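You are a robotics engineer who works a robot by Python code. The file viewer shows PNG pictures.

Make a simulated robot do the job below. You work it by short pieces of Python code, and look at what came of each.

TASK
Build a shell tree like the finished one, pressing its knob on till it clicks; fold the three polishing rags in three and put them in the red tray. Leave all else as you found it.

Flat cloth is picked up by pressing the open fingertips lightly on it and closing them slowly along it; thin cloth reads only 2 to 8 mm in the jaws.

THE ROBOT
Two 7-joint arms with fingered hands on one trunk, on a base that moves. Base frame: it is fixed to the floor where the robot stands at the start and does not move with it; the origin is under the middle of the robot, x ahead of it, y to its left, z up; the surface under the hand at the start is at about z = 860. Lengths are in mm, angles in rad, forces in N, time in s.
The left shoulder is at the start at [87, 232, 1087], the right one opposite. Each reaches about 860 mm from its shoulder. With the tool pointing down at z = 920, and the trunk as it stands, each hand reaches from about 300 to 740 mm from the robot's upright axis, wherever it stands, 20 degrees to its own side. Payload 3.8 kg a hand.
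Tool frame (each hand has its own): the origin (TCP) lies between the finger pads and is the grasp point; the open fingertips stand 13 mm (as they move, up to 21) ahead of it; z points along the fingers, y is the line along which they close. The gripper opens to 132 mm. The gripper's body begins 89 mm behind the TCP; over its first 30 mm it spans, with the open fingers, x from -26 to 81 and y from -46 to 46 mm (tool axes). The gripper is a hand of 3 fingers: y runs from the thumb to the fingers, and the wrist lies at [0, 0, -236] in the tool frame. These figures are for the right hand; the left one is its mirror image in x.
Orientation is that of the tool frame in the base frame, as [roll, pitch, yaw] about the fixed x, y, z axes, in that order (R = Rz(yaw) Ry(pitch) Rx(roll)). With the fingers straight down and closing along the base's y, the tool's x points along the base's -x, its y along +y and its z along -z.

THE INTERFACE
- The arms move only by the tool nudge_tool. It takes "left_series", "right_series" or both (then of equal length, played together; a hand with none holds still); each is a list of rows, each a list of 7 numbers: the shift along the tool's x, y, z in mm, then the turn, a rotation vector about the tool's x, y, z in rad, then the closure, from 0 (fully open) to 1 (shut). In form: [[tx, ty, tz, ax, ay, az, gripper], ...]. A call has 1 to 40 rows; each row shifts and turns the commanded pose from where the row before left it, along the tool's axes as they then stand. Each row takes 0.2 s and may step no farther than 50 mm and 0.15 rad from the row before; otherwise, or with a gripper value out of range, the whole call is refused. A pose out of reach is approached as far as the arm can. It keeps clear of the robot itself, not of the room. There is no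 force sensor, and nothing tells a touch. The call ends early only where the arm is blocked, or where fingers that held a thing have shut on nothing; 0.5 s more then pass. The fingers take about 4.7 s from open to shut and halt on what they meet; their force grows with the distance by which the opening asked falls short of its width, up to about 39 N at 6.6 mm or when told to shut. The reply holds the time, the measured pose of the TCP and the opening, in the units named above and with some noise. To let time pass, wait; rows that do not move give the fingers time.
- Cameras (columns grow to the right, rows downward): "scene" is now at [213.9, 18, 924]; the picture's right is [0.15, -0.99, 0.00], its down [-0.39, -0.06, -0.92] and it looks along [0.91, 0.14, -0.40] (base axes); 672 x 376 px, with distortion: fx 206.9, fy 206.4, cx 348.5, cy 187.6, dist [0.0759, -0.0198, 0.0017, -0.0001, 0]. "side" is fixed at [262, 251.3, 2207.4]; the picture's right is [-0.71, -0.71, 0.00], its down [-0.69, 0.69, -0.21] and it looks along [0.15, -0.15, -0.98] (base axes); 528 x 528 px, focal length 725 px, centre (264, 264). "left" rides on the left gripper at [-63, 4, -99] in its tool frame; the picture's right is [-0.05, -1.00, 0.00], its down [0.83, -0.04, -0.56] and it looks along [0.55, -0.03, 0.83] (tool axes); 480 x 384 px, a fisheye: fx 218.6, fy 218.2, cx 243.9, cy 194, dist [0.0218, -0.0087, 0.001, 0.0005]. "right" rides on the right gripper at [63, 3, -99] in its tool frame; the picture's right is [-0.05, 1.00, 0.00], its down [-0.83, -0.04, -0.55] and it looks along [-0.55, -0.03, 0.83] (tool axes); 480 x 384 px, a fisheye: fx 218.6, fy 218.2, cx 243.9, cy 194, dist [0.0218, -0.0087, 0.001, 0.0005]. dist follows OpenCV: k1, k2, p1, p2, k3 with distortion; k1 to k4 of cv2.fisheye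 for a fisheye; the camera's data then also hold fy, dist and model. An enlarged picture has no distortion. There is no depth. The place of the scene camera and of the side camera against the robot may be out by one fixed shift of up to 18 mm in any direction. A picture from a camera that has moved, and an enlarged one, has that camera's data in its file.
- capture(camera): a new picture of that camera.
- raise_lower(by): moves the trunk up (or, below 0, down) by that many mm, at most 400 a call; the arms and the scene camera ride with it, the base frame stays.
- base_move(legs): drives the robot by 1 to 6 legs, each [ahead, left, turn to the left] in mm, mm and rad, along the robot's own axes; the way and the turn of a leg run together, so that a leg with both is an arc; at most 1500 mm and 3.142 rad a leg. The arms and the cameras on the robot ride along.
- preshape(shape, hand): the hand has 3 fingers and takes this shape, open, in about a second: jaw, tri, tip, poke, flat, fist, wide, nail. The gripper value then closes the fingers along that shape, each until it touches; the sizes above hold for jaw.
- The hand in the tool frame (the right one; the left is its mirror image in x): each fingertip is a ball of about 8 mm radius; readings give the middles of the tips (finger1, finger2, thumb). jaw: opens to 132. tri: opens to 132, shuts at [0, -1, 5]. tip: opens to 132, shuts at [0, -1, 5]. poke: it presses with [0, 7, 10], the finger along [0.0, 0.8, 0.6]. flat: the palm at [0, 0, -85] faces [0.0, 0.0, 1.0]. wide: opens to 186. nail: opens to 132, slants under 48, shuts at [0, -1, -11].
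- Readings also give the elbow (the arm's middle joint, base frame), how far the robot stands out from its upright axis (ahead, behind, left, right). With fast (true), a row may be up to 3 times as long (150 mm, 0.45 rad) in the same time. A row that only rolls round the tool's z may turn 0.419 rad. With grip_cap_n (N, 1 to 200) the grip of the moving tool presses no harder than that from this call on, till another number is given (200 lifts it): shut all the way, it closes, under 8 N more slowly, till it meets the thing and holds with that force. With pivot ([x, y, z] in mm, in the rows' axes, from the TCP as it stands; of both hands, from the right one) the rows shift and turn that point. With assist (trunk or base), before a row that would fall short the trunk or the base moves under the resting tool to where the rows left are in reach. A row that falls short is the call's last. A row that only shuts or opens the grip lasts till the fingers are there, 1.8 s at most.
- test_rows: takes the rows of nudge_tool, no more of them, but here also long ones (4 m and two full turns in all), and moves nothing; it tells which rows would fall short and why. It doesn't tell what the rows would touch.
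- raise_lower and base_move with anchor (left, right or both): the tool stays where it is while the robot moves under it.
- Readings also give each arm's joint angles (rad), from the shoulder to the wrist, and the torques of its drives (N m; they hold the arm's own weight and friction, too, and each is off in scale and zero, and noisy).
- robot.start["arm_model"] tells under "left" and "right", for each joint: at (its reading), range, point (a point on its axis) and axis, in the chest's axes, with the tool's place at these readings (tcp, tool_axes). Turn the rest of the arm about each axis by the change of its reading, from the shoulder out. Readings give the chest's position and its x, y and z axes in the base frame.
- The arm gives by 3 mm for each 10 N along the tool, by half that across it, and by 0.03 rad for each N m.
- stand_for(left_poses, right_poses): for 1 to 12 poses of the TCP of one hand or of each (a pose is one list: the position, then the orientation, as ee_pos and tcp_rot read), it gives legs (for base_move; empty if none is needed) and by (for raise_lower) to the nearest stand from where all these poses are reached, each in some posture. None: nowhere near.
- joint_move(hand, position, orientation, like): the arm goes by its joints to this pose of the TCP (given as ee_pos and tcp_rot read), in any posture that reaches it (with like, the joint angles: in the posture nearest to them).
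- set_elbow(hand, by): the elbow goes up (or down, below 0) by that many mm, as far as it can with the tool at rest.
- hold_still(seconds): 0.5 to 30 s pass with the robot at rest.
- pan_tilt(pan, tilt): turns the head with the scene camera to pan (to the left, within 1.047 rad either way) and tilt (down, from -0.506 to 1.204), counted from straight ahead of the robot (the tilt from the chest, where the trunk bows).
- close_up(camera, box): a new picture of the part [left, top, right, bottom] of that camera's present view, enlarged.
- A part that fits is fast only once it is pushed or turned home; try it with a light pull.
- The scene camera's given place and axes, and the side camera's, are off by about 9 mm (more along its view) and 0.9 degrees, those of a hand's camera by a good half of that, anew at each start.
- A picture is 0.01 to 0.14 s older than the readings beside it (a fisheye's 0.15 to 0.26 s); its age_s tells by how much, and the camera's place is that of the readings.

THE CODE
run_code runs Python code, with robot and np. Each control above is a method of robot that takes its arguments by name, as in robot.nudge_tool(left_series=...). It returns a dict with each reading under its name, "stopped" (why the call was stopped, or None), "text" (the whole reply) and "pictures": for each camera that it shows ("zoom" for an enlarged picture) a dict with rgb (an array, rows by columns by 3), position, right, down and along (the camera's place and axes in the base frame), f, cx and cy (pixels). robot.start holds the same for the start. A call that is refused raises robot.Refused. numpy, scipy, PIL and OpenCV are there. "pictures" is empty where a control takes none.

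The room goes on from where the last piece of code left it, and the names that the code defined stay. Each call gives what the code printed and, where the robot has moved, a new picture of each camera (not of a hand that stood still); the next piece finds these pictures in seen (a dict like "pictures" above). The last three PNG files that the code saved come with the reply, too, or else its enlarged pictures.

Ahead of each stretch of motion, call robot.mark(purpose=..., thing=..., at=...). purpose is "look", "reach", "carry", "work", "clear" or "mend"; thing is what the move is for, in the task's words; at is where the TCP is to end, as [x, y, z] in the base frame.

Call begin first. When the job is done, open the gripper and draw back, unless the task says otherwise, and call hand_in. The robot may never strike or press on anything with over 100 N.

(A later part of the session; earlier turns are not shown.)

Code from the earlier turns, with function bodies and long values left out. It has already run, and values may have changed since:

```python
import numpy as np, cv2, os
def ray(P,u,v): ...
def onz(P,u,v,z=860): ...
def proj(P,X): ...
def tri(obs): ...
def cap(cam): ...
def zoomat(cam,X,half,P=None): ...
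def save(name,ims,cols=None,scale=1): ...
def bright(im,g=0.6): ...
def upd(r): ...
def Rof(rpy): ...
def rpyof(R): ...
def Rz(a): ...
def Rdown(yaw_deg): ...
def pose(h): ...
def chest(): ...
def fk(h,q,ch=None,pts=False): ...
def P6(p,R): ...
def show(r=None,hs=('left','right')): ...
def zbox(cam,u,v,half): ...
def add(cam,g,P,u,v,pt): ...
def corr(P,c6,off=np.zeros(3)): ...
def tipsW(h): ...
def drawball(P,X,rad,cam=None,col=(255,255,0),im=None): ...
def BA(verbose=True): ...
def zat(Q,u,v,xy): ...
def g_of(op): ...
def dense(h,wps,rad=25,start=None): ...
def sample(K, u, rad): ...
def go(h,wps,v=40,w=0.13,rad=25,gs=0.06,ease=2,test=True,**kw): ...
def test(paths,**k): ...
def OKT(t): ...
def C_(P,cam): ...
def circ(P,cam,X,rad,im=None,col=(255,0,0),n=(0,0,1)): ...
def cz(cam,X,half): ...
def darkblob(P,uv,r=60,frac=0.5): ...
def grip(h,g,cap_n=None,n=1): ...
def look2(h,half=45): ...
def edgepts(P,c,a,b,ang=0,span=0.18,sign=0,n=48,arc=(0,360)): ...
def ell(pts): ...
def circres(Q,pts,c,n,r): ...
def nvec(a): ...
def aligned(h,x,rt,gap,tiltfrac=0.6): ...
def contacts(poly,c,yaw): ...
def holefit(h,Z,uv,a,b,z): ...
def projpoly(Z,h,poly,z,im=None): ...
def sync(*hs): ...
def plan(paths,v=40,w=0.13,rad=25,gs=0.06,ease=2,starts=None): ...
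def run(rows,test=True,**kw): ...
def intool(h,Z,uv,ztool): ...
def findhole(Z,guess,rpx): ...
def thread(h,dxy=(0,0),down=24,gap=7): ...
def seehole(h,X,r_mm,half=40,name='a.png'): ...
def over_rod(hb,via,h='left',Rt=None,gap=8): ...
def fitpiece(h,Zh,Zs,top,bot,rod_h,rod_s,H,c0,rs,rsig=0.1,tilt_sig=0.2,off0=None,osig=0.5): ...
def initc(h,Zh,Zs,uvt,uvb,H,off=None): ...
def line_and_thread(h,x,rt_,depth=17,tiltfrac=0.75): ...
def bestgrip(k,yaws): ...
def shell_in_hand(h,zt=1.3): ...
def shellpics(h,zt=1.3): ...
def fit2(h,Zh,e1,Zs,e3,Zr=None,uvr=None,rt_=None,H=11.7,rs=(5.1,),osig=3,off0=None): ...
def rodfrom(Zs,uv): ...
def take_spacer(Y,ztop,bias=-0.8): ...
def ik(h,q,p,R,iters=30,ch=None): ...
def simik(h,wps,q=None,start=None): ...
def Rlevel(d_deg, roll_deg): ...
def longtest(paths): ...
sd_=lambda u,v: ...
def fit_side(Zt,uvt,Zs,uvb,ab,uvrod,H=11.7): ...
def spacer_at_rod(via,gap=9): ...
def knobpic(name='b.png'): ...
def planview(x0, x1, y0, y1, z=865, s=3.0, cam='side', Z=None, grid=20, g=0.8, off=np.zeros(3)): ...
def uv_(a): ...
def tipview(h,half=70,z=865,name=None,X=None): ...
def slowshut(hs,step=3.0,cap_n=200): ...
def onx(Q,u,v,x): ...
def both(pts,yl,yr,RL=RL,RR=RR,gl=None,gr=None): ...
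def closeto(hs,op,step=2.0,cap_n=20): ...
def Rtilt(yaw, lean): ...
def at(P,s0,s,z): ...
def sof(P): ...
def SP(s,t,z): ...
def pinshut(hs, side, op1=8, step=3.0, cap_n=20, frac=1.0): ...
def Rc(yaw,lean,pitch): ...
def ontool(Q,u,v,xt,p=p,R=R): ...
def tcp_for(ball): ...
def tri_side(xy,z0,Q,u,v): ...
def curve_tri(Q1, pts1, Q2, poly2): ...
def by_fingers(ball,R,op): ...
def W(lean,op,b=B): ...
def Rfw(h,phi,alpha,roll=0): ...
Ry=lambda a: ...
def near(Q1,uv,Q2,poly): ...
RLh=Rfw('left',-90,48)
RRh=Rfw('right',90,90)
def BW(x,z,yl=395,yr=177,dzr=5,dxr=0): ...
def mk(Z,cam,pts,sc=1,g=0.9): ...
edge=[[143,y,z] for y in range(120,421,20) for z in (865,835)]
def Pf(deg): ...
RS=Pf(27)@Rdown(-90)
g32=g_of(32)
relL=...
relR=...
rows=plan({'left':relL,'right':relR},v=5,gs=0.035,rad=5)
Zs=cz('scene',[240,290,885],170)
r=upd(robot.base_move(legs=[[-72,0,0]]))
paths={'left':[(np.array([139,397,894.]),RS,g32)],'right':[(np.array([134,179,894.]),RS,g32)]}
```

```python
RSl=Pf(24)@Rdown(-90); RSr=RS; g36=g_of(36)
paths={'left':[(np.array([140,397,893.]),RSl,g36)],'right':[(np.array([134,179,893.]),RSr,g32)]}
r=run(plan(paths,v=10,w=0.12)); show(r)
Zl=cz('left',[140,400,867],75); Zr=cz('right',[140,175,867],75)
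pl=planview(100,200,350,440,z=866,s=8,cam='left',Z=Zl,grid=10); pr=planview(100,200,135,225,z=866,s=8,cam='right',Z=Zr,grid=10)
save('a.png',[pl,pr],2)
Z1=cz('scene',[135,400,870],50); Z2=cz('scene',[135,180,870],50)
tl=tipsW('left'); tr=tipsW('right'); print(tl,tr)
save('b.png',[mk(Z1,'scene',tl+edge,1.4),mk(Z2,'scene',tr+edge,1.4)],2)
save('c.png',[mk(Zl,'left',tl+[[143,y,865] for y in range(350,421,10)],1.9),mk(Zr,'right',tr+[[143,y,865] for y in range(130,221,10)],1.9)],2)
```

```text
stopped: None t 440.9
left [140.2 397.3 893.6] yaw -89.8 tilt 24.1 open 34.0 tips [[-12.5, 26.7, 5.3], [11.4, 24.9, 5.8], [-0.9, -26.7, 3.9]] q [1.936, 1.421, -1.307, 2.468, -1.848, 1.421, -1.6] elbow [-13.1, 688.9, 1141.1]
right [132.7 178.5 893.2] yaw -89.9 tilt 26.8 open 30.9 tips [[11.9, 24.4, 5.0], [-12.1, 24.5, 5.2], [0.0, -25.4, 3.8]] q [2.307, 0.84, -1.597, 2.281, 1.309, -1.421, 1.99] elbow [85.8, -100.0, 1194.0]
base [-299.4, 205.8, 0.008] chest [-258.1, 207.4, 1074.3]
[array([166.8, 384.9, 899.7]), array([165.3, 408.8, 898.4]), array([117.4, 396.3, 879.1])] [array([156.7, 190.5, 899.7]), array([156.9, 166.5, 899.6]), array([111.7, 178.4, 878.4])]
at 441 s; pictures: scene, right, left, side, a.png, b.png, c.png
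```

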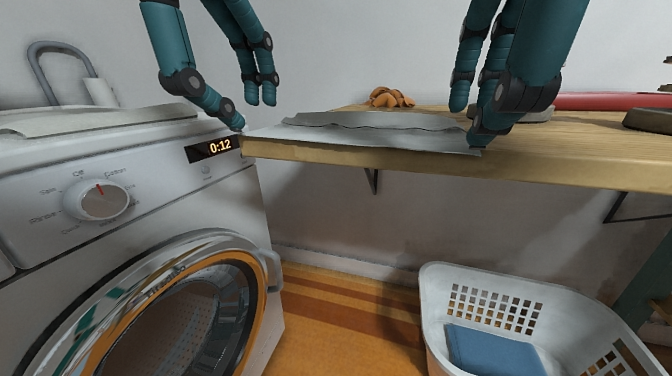

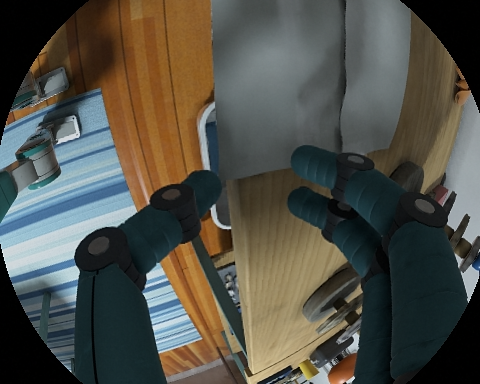

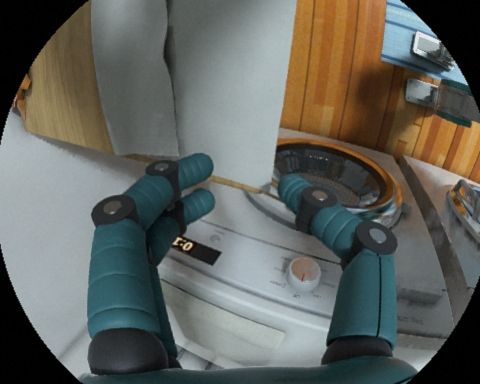

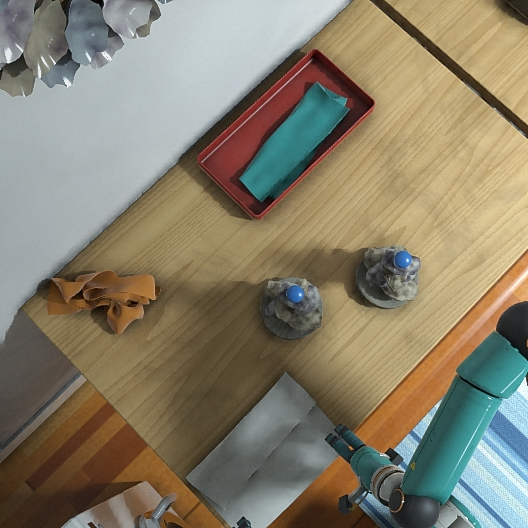

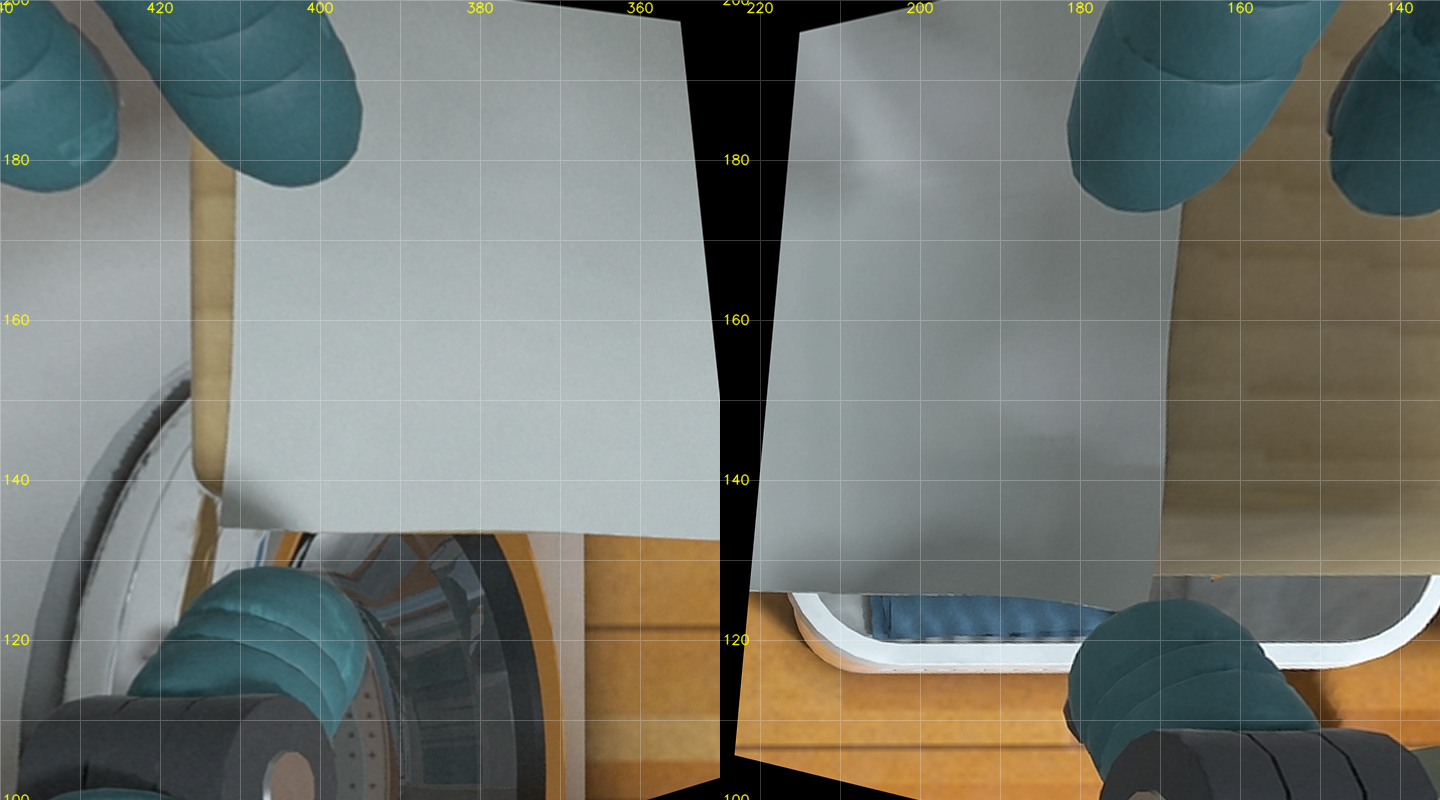

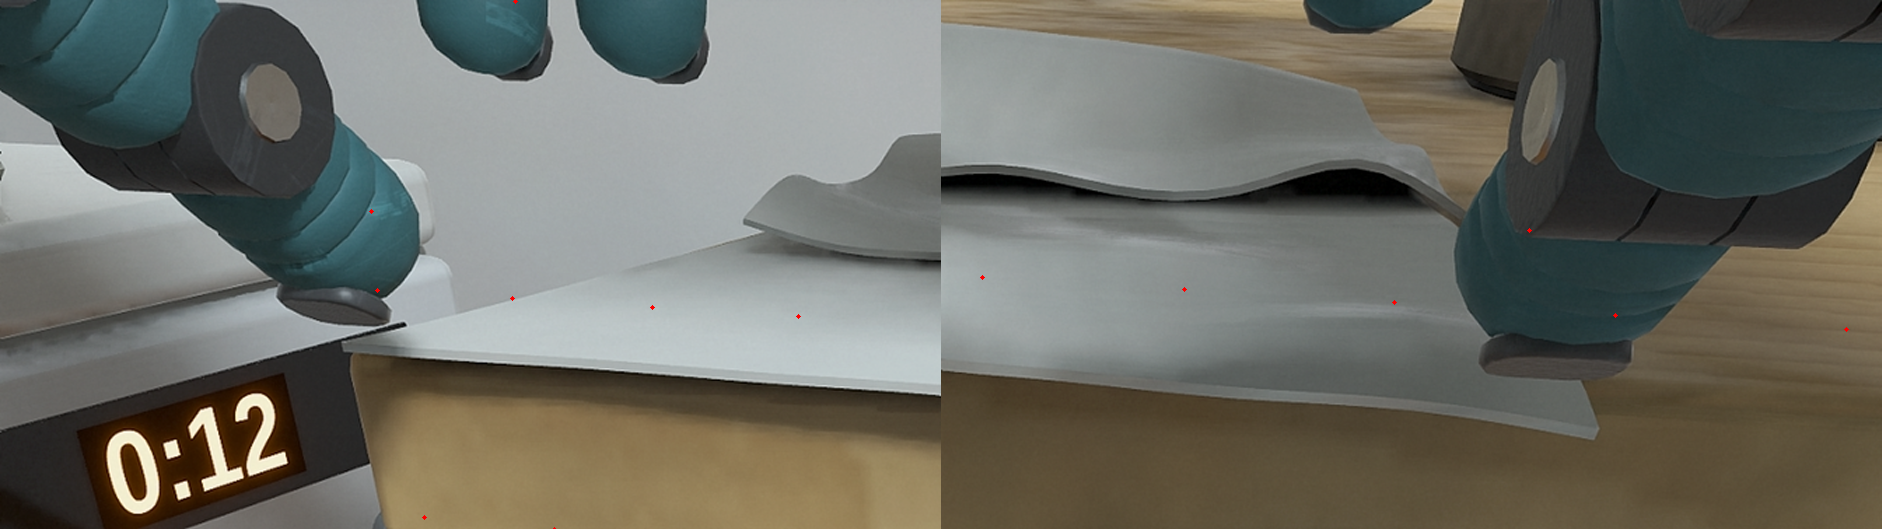

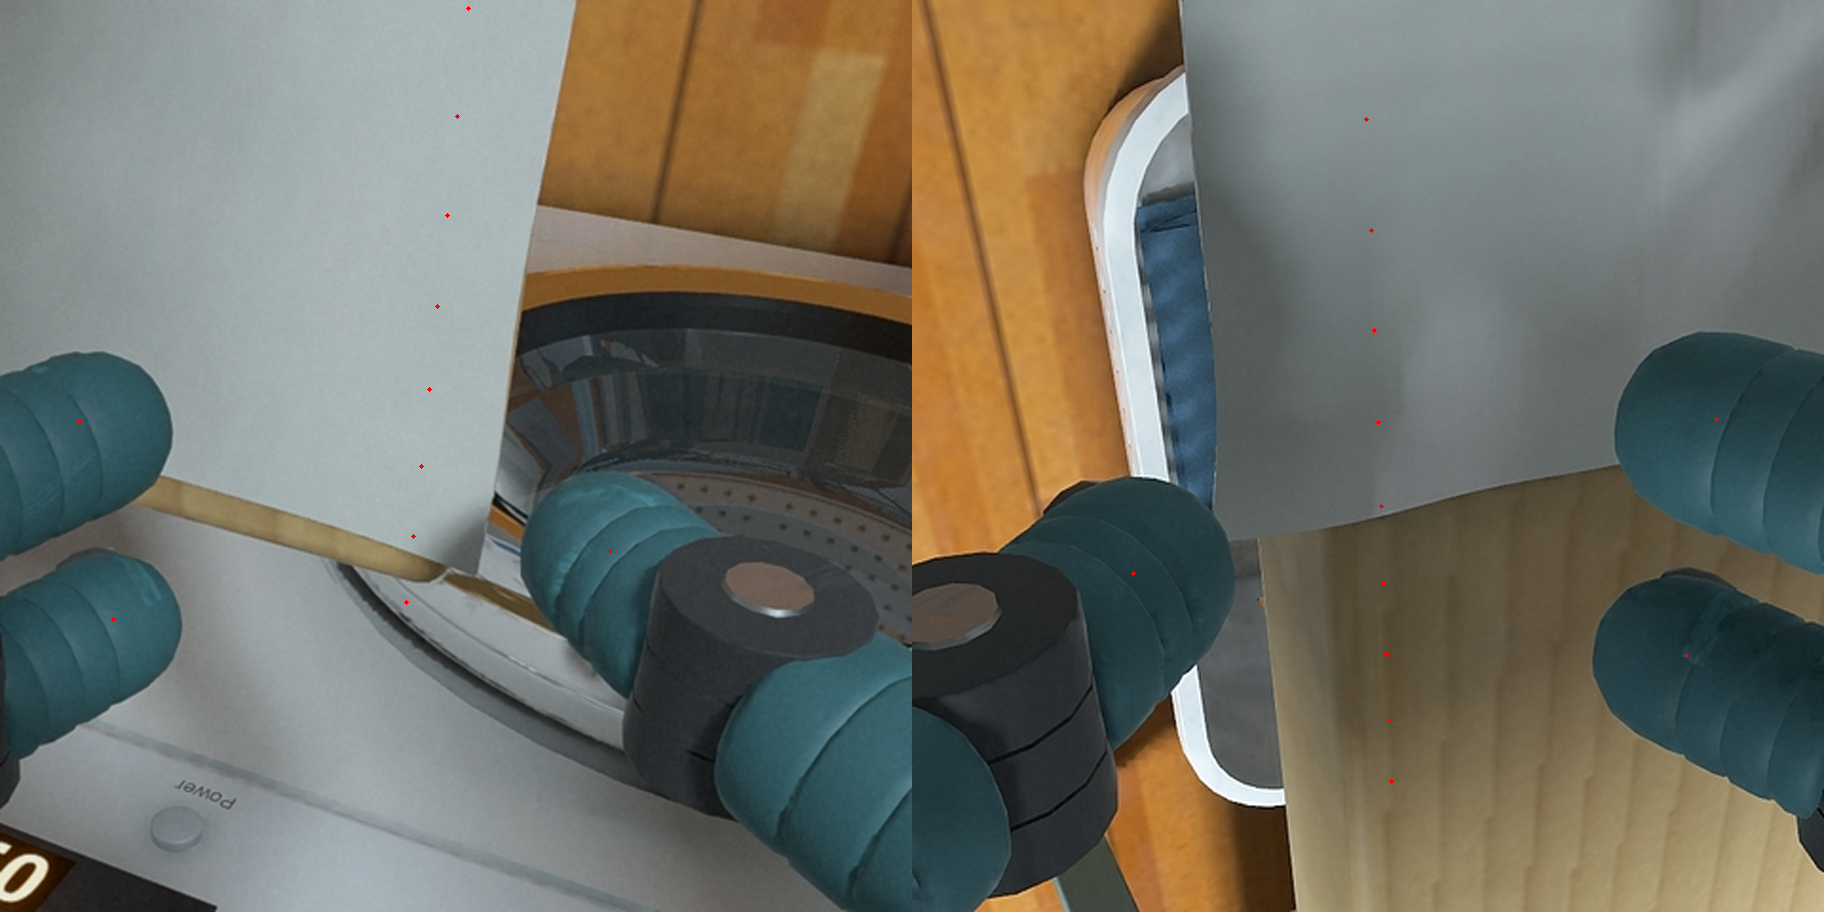

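```python
def by_thumb(ball,R,op): return np.array(ball,float)-R@np.array([0,-(op/2+9.5),4.])
def scoop(R,xe,xh,y,op0,deep=3):
    pts=[(xh-11,868,op0),(xh-10.5,857,op0),(xe-11,856.5,op0),(xe-10.5,866,26),(xe-6.5,875,18),(xe+0,878,10),(xe+deep,879,4)]
    return [(by_thumb([x,y,z],R,op),R,g_of(op+1.3)) for x,z,op in pts]
sl=scoop(RSl,143.5,134.5,395.5,34,4); sr=scoop(RSr,139.5,126.5,185,31,2)
for a,b in zip(sl,sr): print(a[0],b[0])
r=run(plan({'left':sl[:4],'right':sr[:4]},v=5,gs=0.028,rad=2,ease=1)); print(tipsW('left'),tipsW('right'))
Z1=cz('scene',[135,400,870],50); Z2=cz('scene',[135,180,870],50); Zl=cz('left',[140,400,867],75); Zr=cz('right',[140,175,867],75)
save('b.png',[bright(Z1,.9),bright(Z2,.9)],2,1.4); save('c.png',[bright(Zl,.9),bright(Zr,.9)],2,1.6)
```

```text
[146.1 395.5 882.4] [136.  185.  882.9]
[146.6 395.5 871.4] [136.5 185.  871.9]
[155.1 395.5 870.9] [149.  185.  871.4]
[151.9 395.5 878.8] [147.2 185.  879.8]
[152.3 395.5 886.2] [147.7 185.  887. ]
[155.1 395.5 887.6] [150.6 185.  888.1]
[156.4 395.5 887.3] [149.9 185.  887.8]
[array([172.6, 383.9, 882.6]), array([173.4, 408.5, 882.6]), array([132.8, 395.9, 864.3])] [array([167.2, 196.9, 885.4]), array([167.5, 173.5, 884.9]), array([128.1, 184.6, 866.5])]
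at 443 s; pictures: scene, right, left, side, b.png, c.png
```

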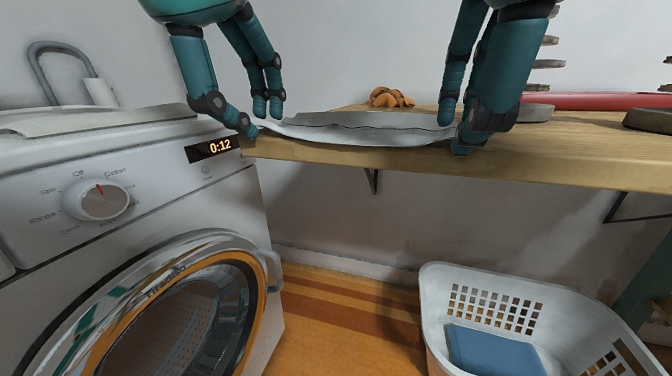

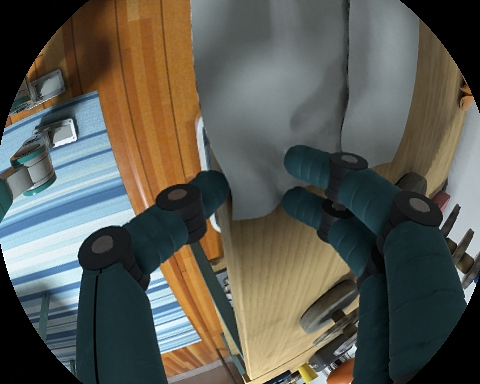

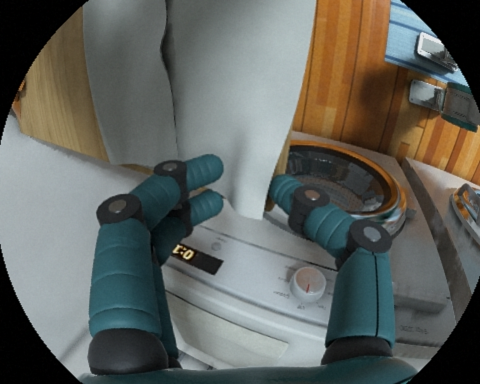

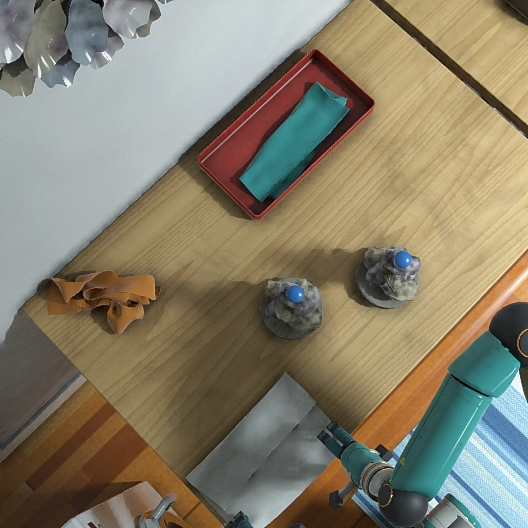

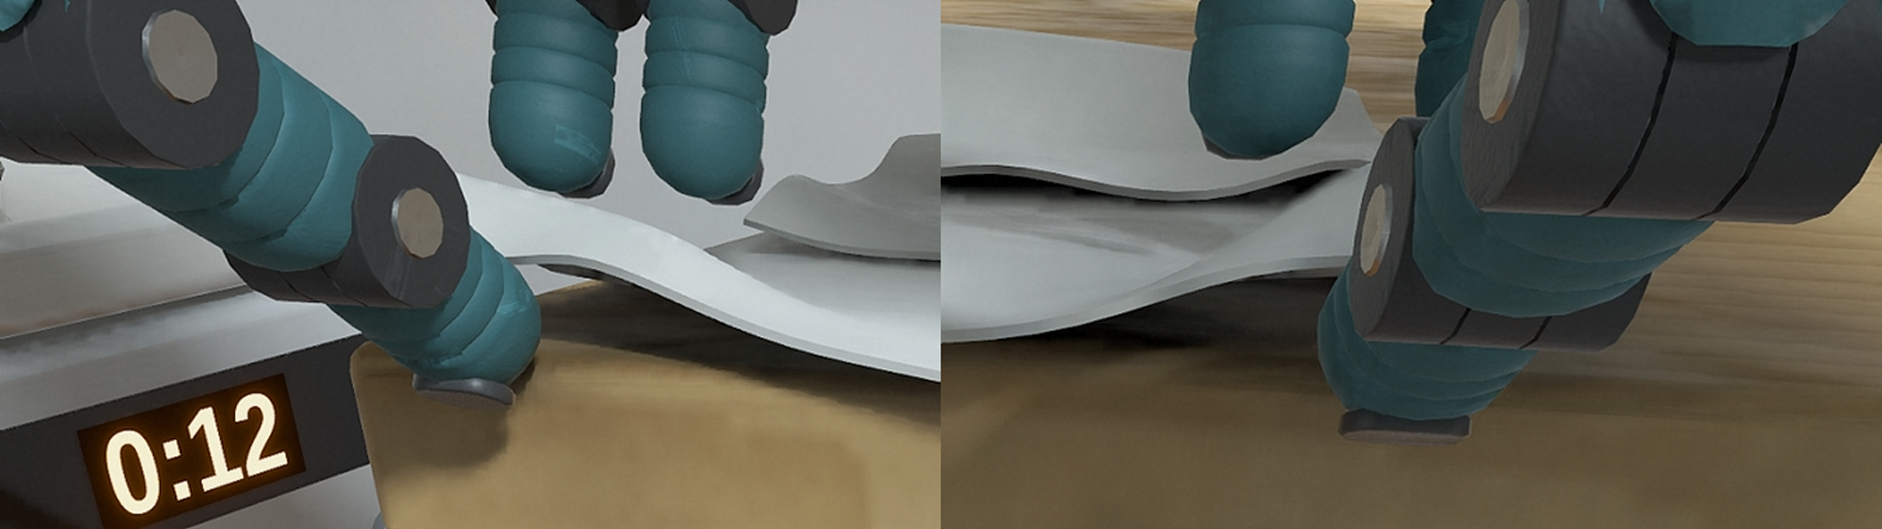

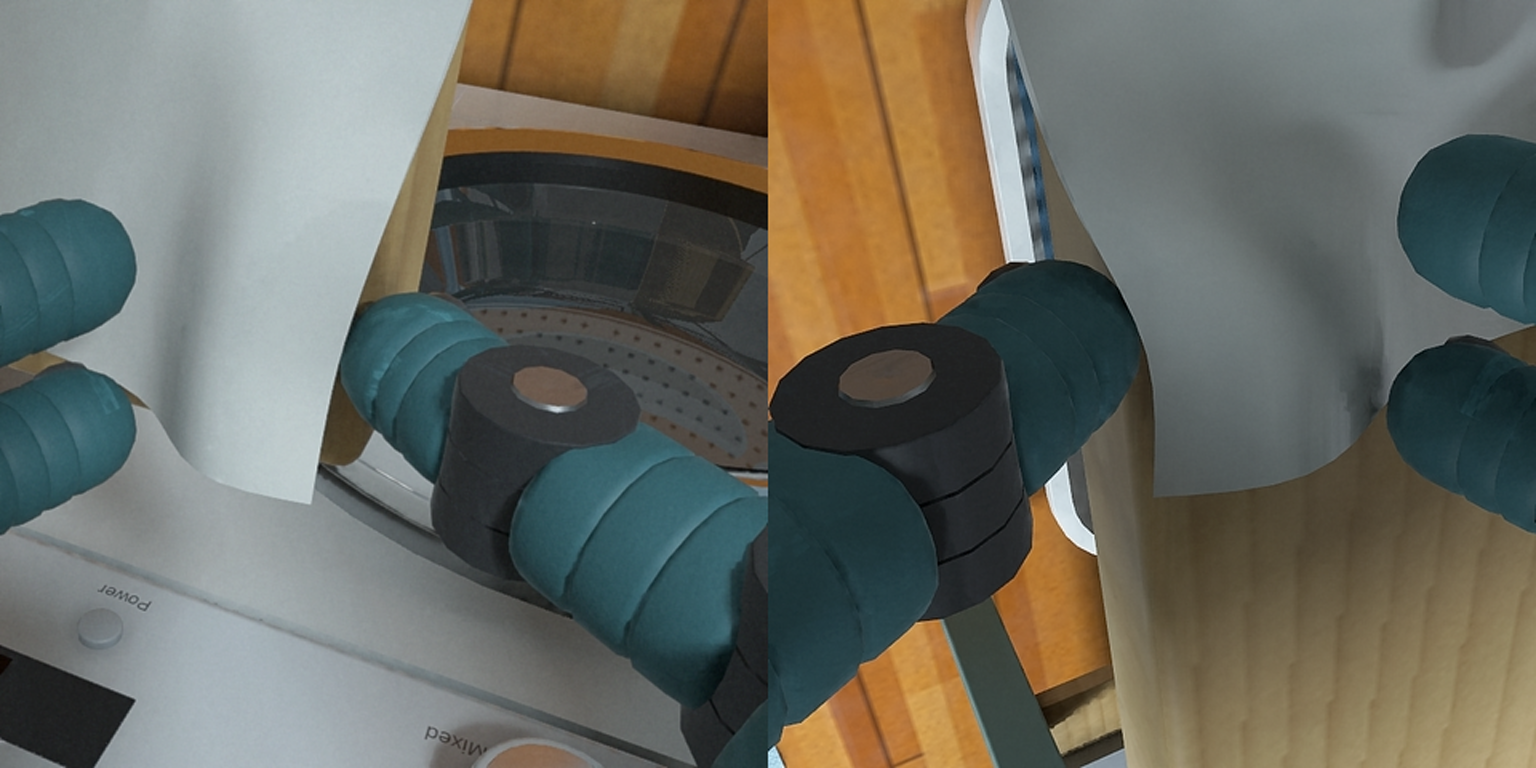

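```python
robot.mark(purpose='mend',thing='near corners of the white polishing rag',at=[150,185,866])
def TP(R,y,pts): return [(by_thumb([x,y,z],R,op),R,g_of(op+1.3)) for x,z,op in pts]
sl=TP(RSl,395.5,[(124,861,35),(124,851,44),(133,850.5,44),(133,850,33)])
sr=TP(RSr,185,[(118,861,32),(118,850.5,41),(129,850,41),(129,849.5,31)])
for a,b in zip(sl,sr): print(a[0],b[0])
r=run(plan({'left':sl,'right':sr},v=5,gs=0.025,rad=2,ease=1)); print(tipsW('left'),tipsW('right'))
Z1=cz('scene',[135,400,870],50); Z2=cz('scene',[135,180,870],50); Zl=cz('left',[140,400,867],75); Zr=cz('right',[140,175,867],75)
save('b.png',[bright(Z1,.9),bright(Z2,.9)],2,1.4)
pl=planview(100,200,350,440,z=864,s=8,cam='left',Z=Zl,grid=10); pr=planview(100,200,135,225,z=864,s=8,cam='right',Z=Zr,grid=10)
save('a.png',[pl,pr],2)
```

```text
[147.  395.5 875.6] [138.9 185.  876.1]
[151.1 395.5 867.5] [142.9 185.  867.7]
[160.1 395.5 867. ] [153.9 185.  867.2]
[155.1 395.5 864.2] [149.5 185.  864.4]
[array([180. , 383.8, 870. ]), array([181.6, 408.5, 869.6]), array([132.4, 395.2, 849.2])] [array([172.8, 197.4, 871. ]), array([172.4, 172.8, 870.2]), array([128.8, 184.5, 849.8])]
at 447 s; pictures: scene, right, left, side, b.png, a.png
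```

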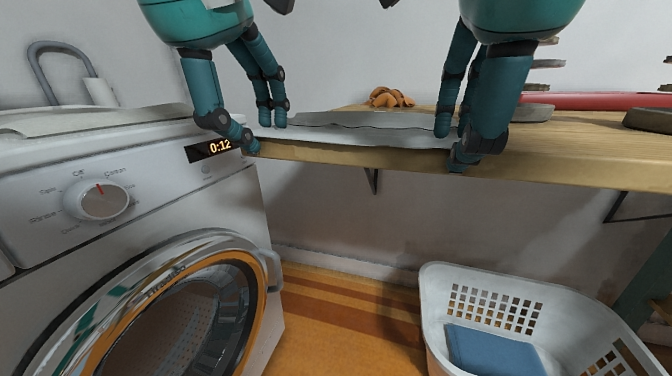

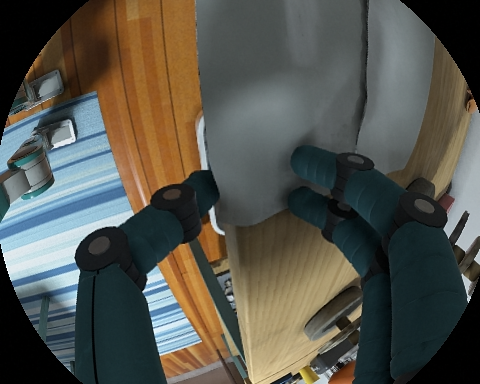

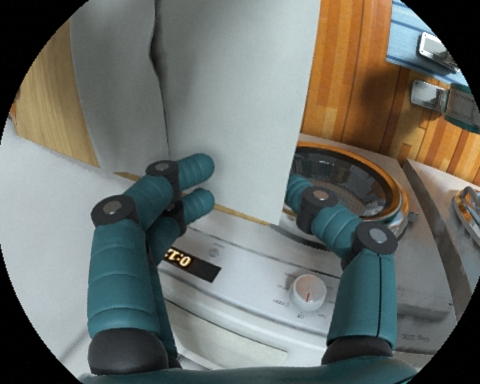

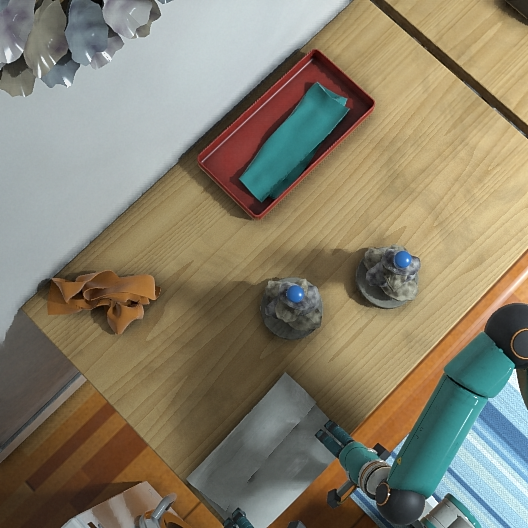

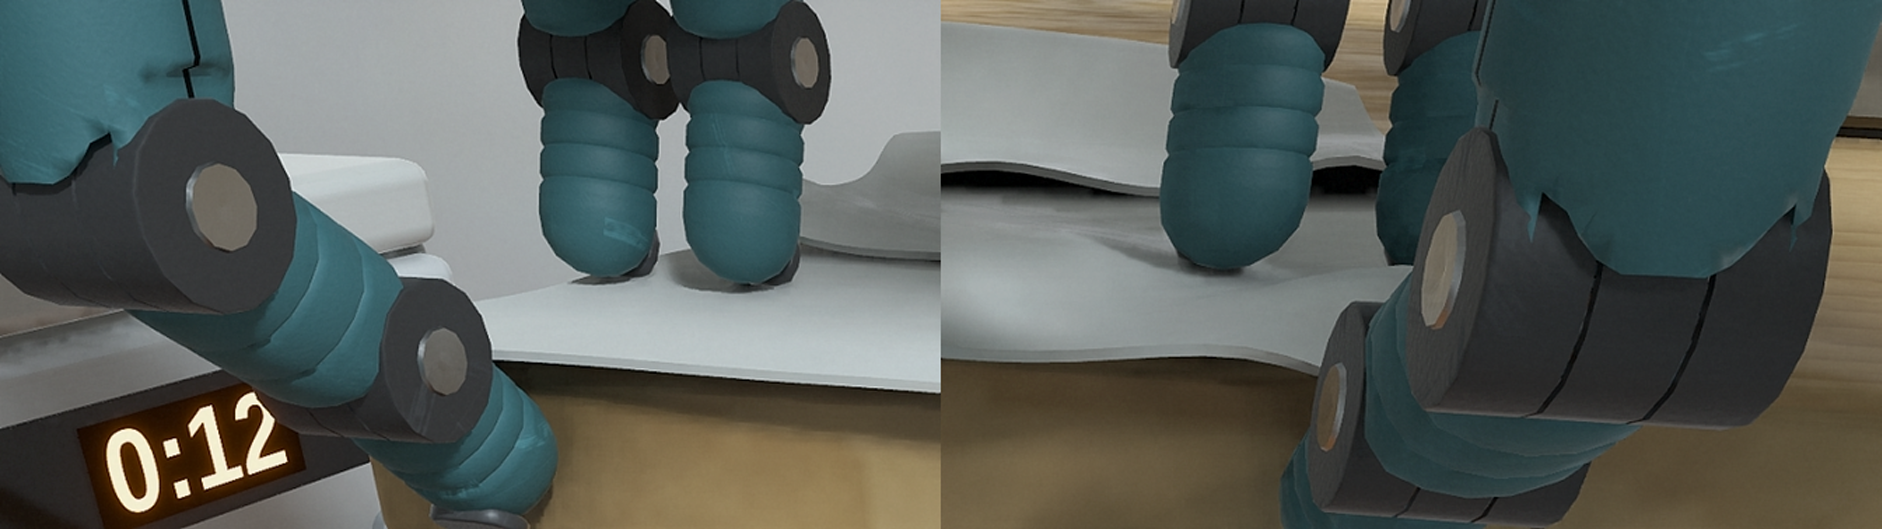

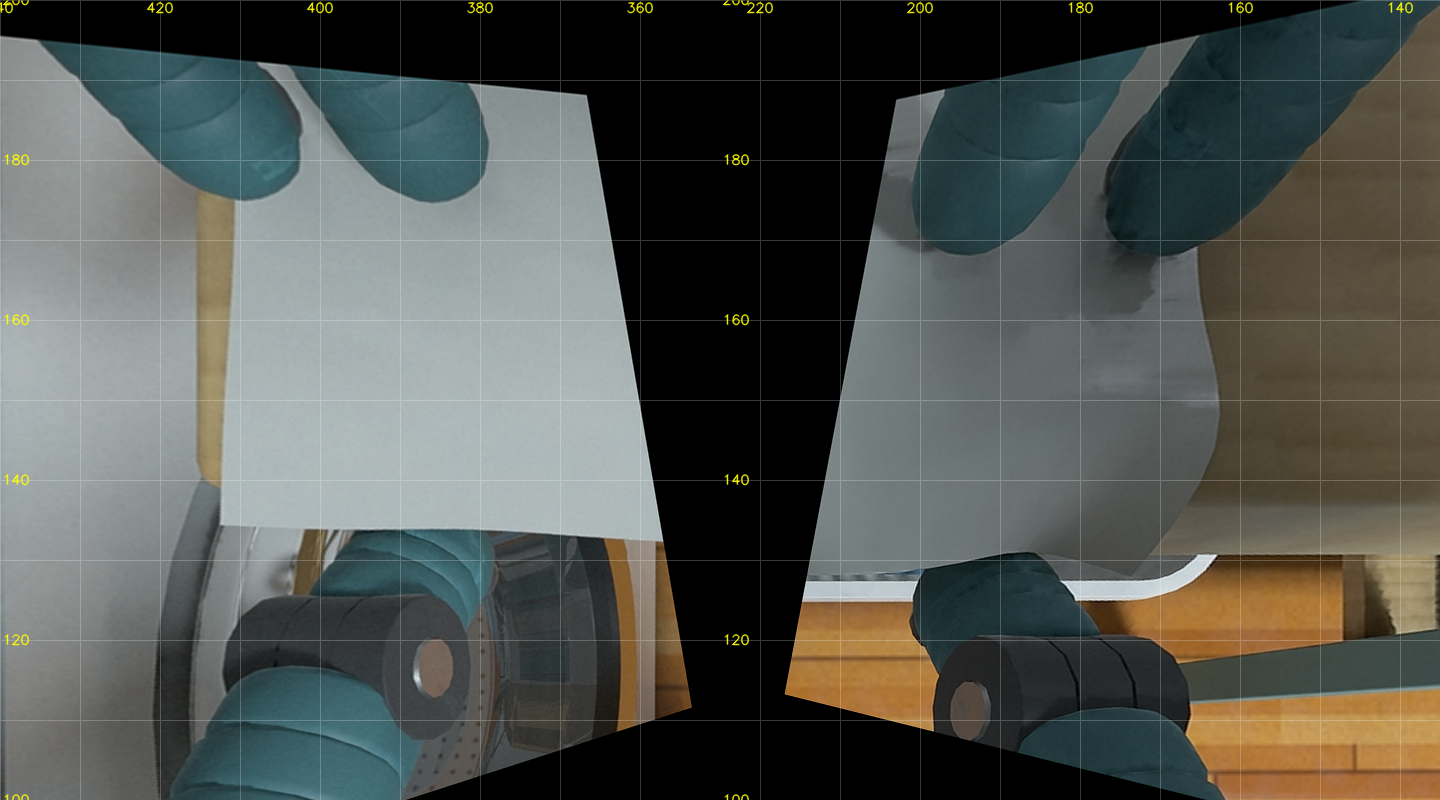

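```python
robot.mark(purpose='reach',thing='near corners of the white polishing rag',at=[148,185,882])
sl=TP(RSl,395.5,[(133,847,33),(133.5,848,25),(133.5,860,25),(134.5,868,23)])
sr=TP(RSr,185,[(129,849.5,31),(129.5,851,29),(129.5,862,25),(130.5,870,23)])
r=run(plan({'left':sl,'right':sr},v=4,gs=0.02,rad=2,ease=1)); print(tipsW('left'),tipsW('right'))
Z1=cz('scene',[135,400,870],50); Z2=cz('scene',[135,180,870],50); Zl=cz('left',[140,400,867],75); Zr=cz('right',[140,175,867],75)
save('b.png',[bright(Z1,.9),bright(Z2,.9)],2,1.4); save('c.png',[bright(Zl,.9),bright(Zr,.9)],2,1.6)
```

```text
[array([172. , 383.1, 883.9]), array([173. , 407.6, 883.9]), array([134.7, 395. , 868.4])] [array([167. , 196.4, 888.9]), array([167. , 172.7, 889.3]), array([129.6, 186. , 870.6])]
at 450 s; pictures: scene, right, left, side, b.png, c.png
```

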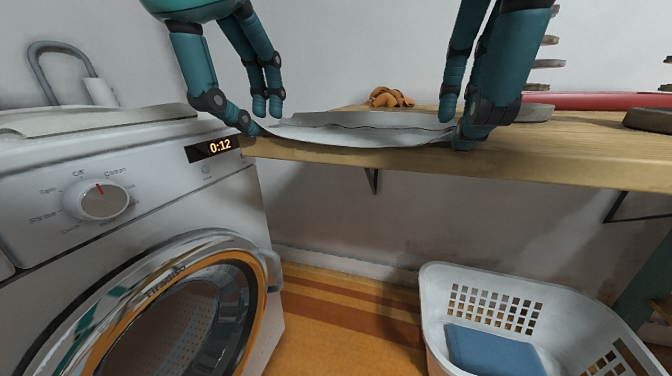

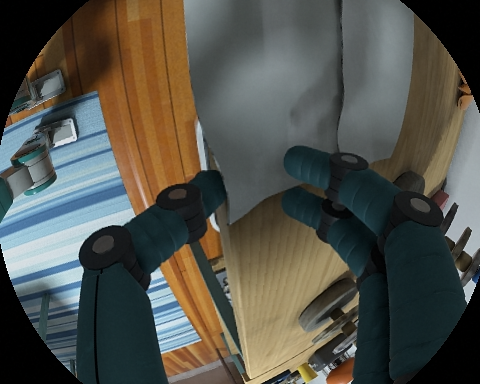

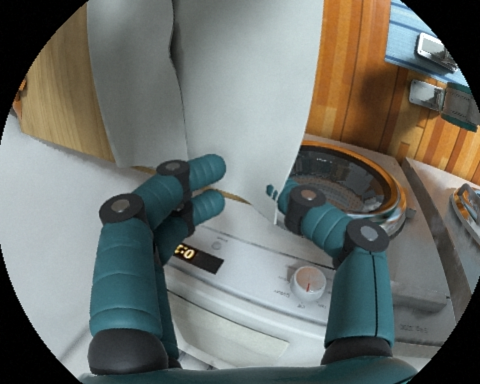

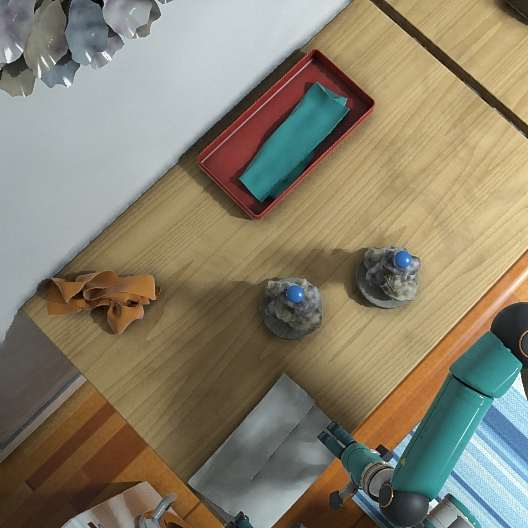

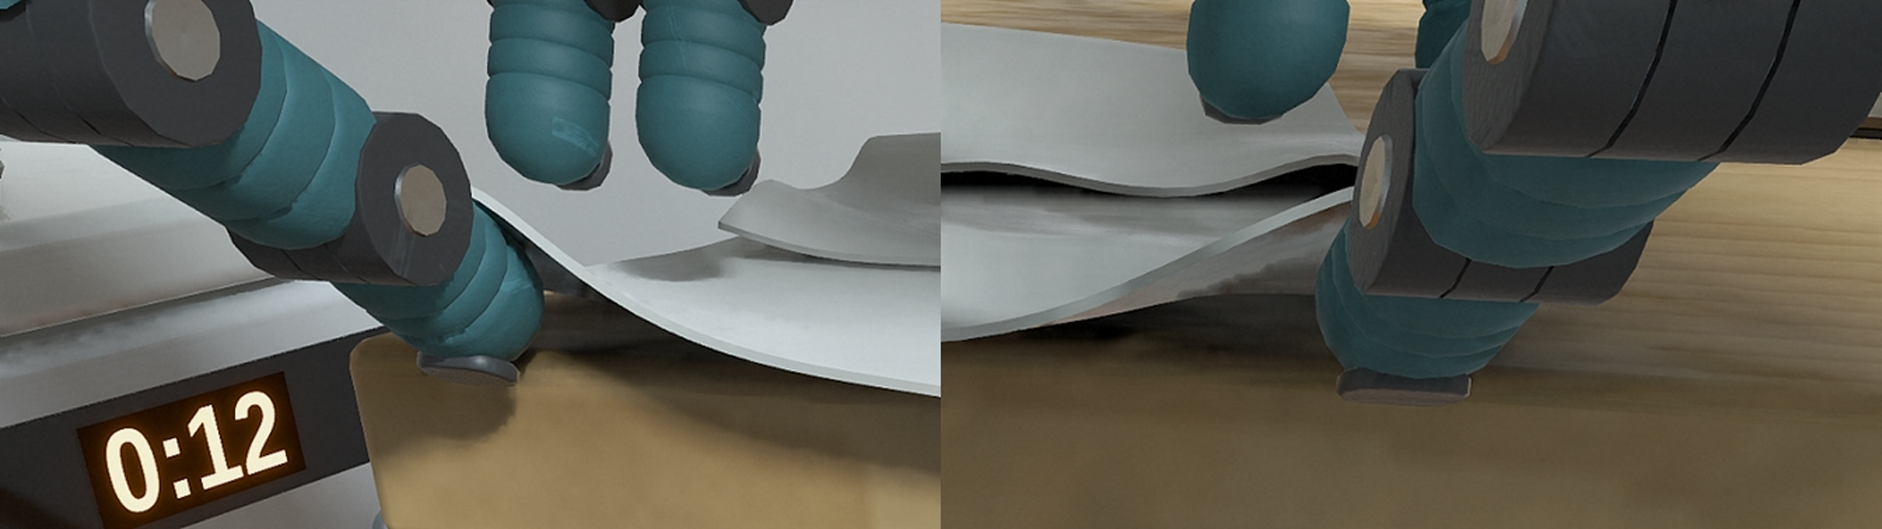

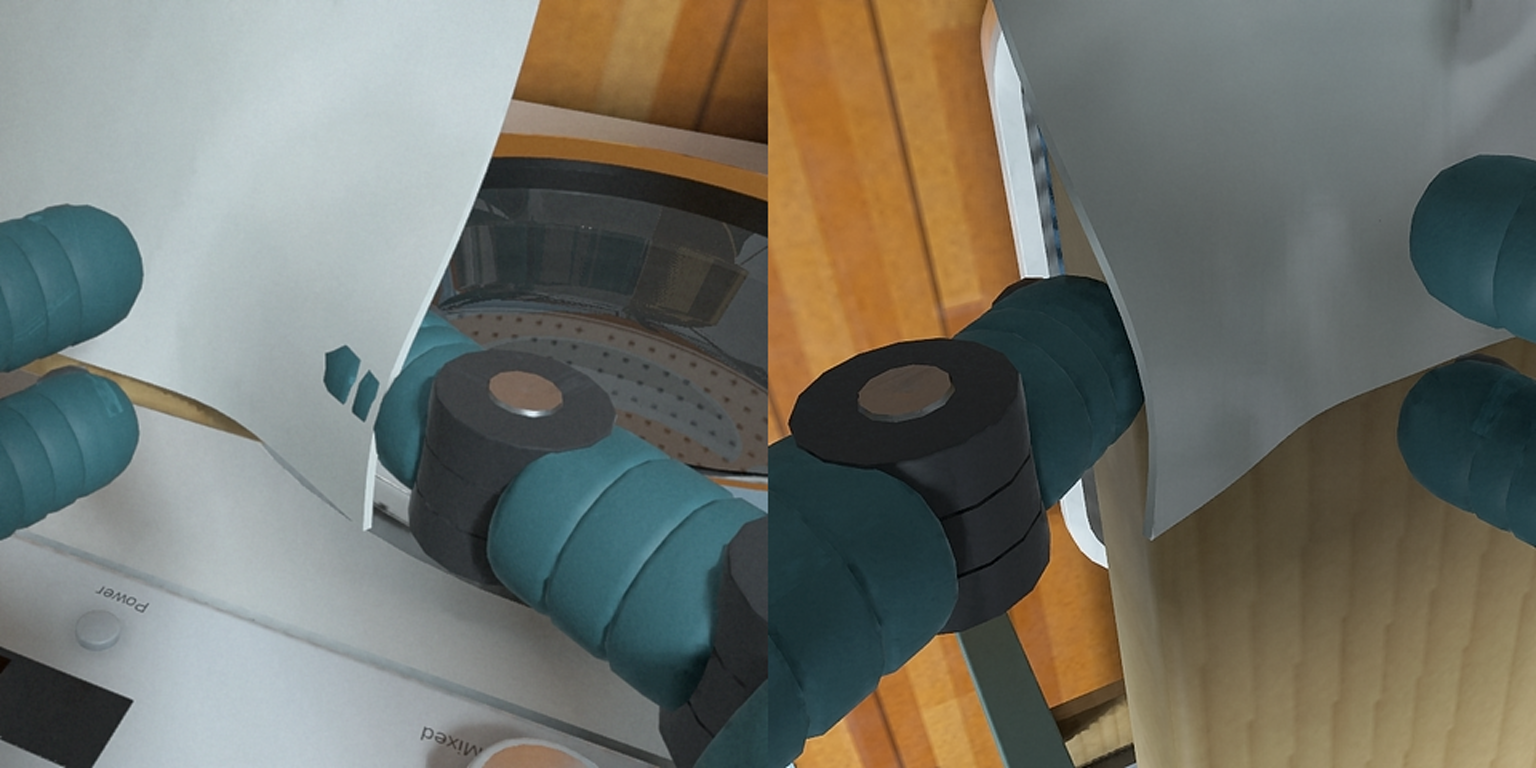

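```python
sl=TP(RSl,395.5,[(138,873,21),(143,875,16)])
sr=TP(RSr,185,[(135,874.5,21),(142,875.5,16)])
r=run(plan({'left':sl,'right':sr},v=3.5,gs=0.02,rad=2,ease=1)); print(tipsW('left'),tipsW('right'))
Zl=cz('left',[150,400,875],60); Zr=cz('right',[150,180,875],60)
save('c.png',[bright(Zl,.9),bright(Zr,.9)],2,1.6)
```

```text
[array([174.4, 383.9, 888.9]), array([175.5, 407.7, 887.9]), array([142.6, 395.7, 875.7])] [array([172.2, 196.4, 890.5]), array([171.2, 172.8, 890.2]), array([142.3, 184.3, 875.5])]
at 451 s; pictures: scene, right, left, side, c.png
```

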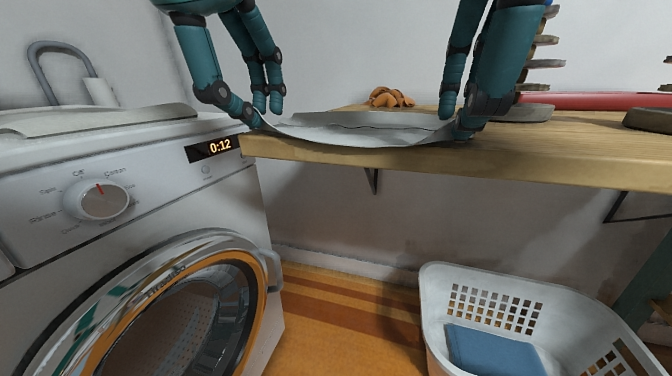

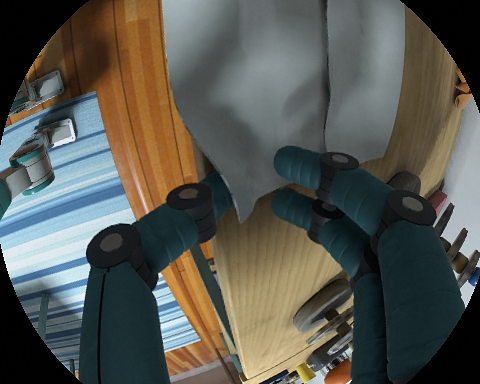

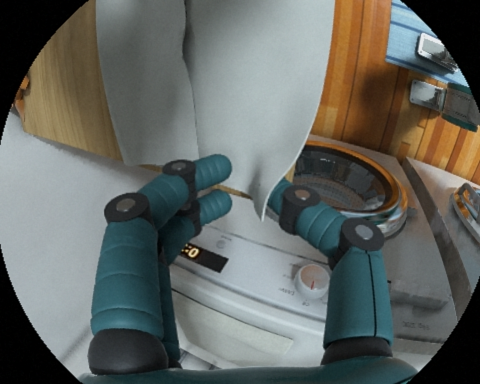

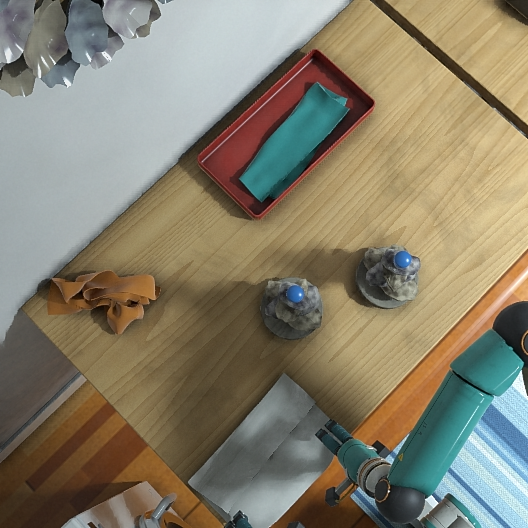

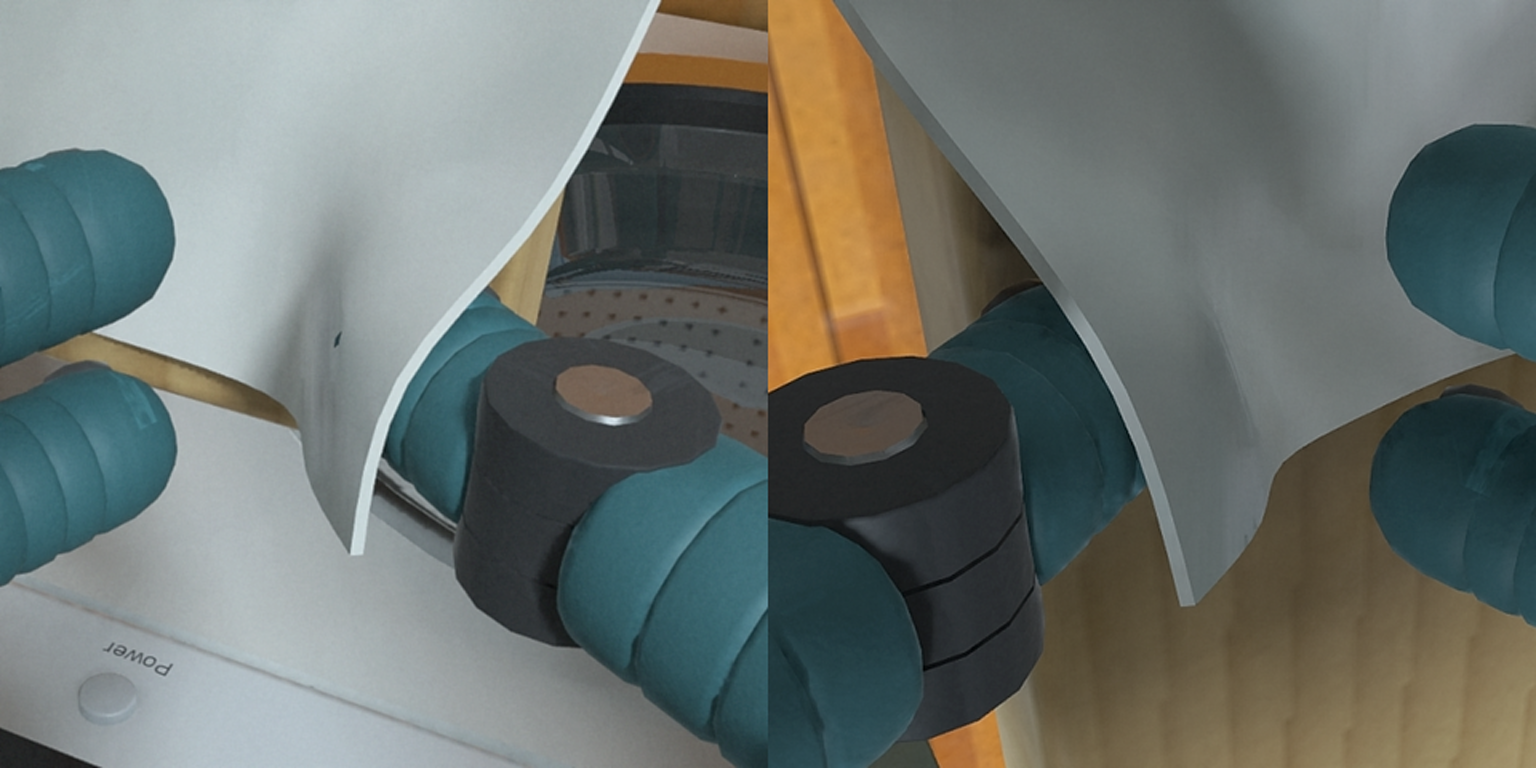

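```python
sl=TP(RSl,395.5,[(146,876.5,4)]); sr=TP(RSr,185,[(145,877,4)])
sl.append((sl[-1][0],RSl,1.0)); sr.append((sr[-1][0],RSr,1.0))
rows=plan({'left':sl,'right':sr},v=3.5,gs=0.025,rad=1,ease=1)
for h in rows: rows[h].append([0,0,0,0,0,0,1.0])
r=run(rows,grip_cap_n=20); show(r)
Zl=cz('left',[150,400,880],60); Zr=cz('right',[150,180,880],60)
save('c.png',[bright(Zl,.9),bright(Zr,.9)],2,1.6); save('b.png',[planview(100,360,120,460,z=870,s=3.2)])
```

```text
stopped: None t 453.4
left [155.1 396.1 884.9] yaw -89.8 tilt 24.1 open 7.1 tips [[-11.8, 7.3, 3.4], [11.8, 6.5, 2.6], [0.2, -5.3, 0.7]] q [1.918, 1.398, -1.325, 2.417, -1.876, 1.401, -1.627] elbow [-7.1, 686.2, 1136.0]
right [152.3 185.  886.2] yaw -89.9 tilt 26.8 open 6.5 tips [[11.9, 8.3, 3.3], [-11.9, 5.6, 3.3], [0.3, -4.8, 1.6]] q [2.286, 0.826, -1.607, 2.211, 1.29, -1.4, 1.937] elbow [90.0, -97.1, 1186.0]
base [-299.4, 205.8, 0.008] chest [-258.0, 207.3, 1073.9]
at 453 s; pictures: scene, right, left, side, c.png, b.png
```

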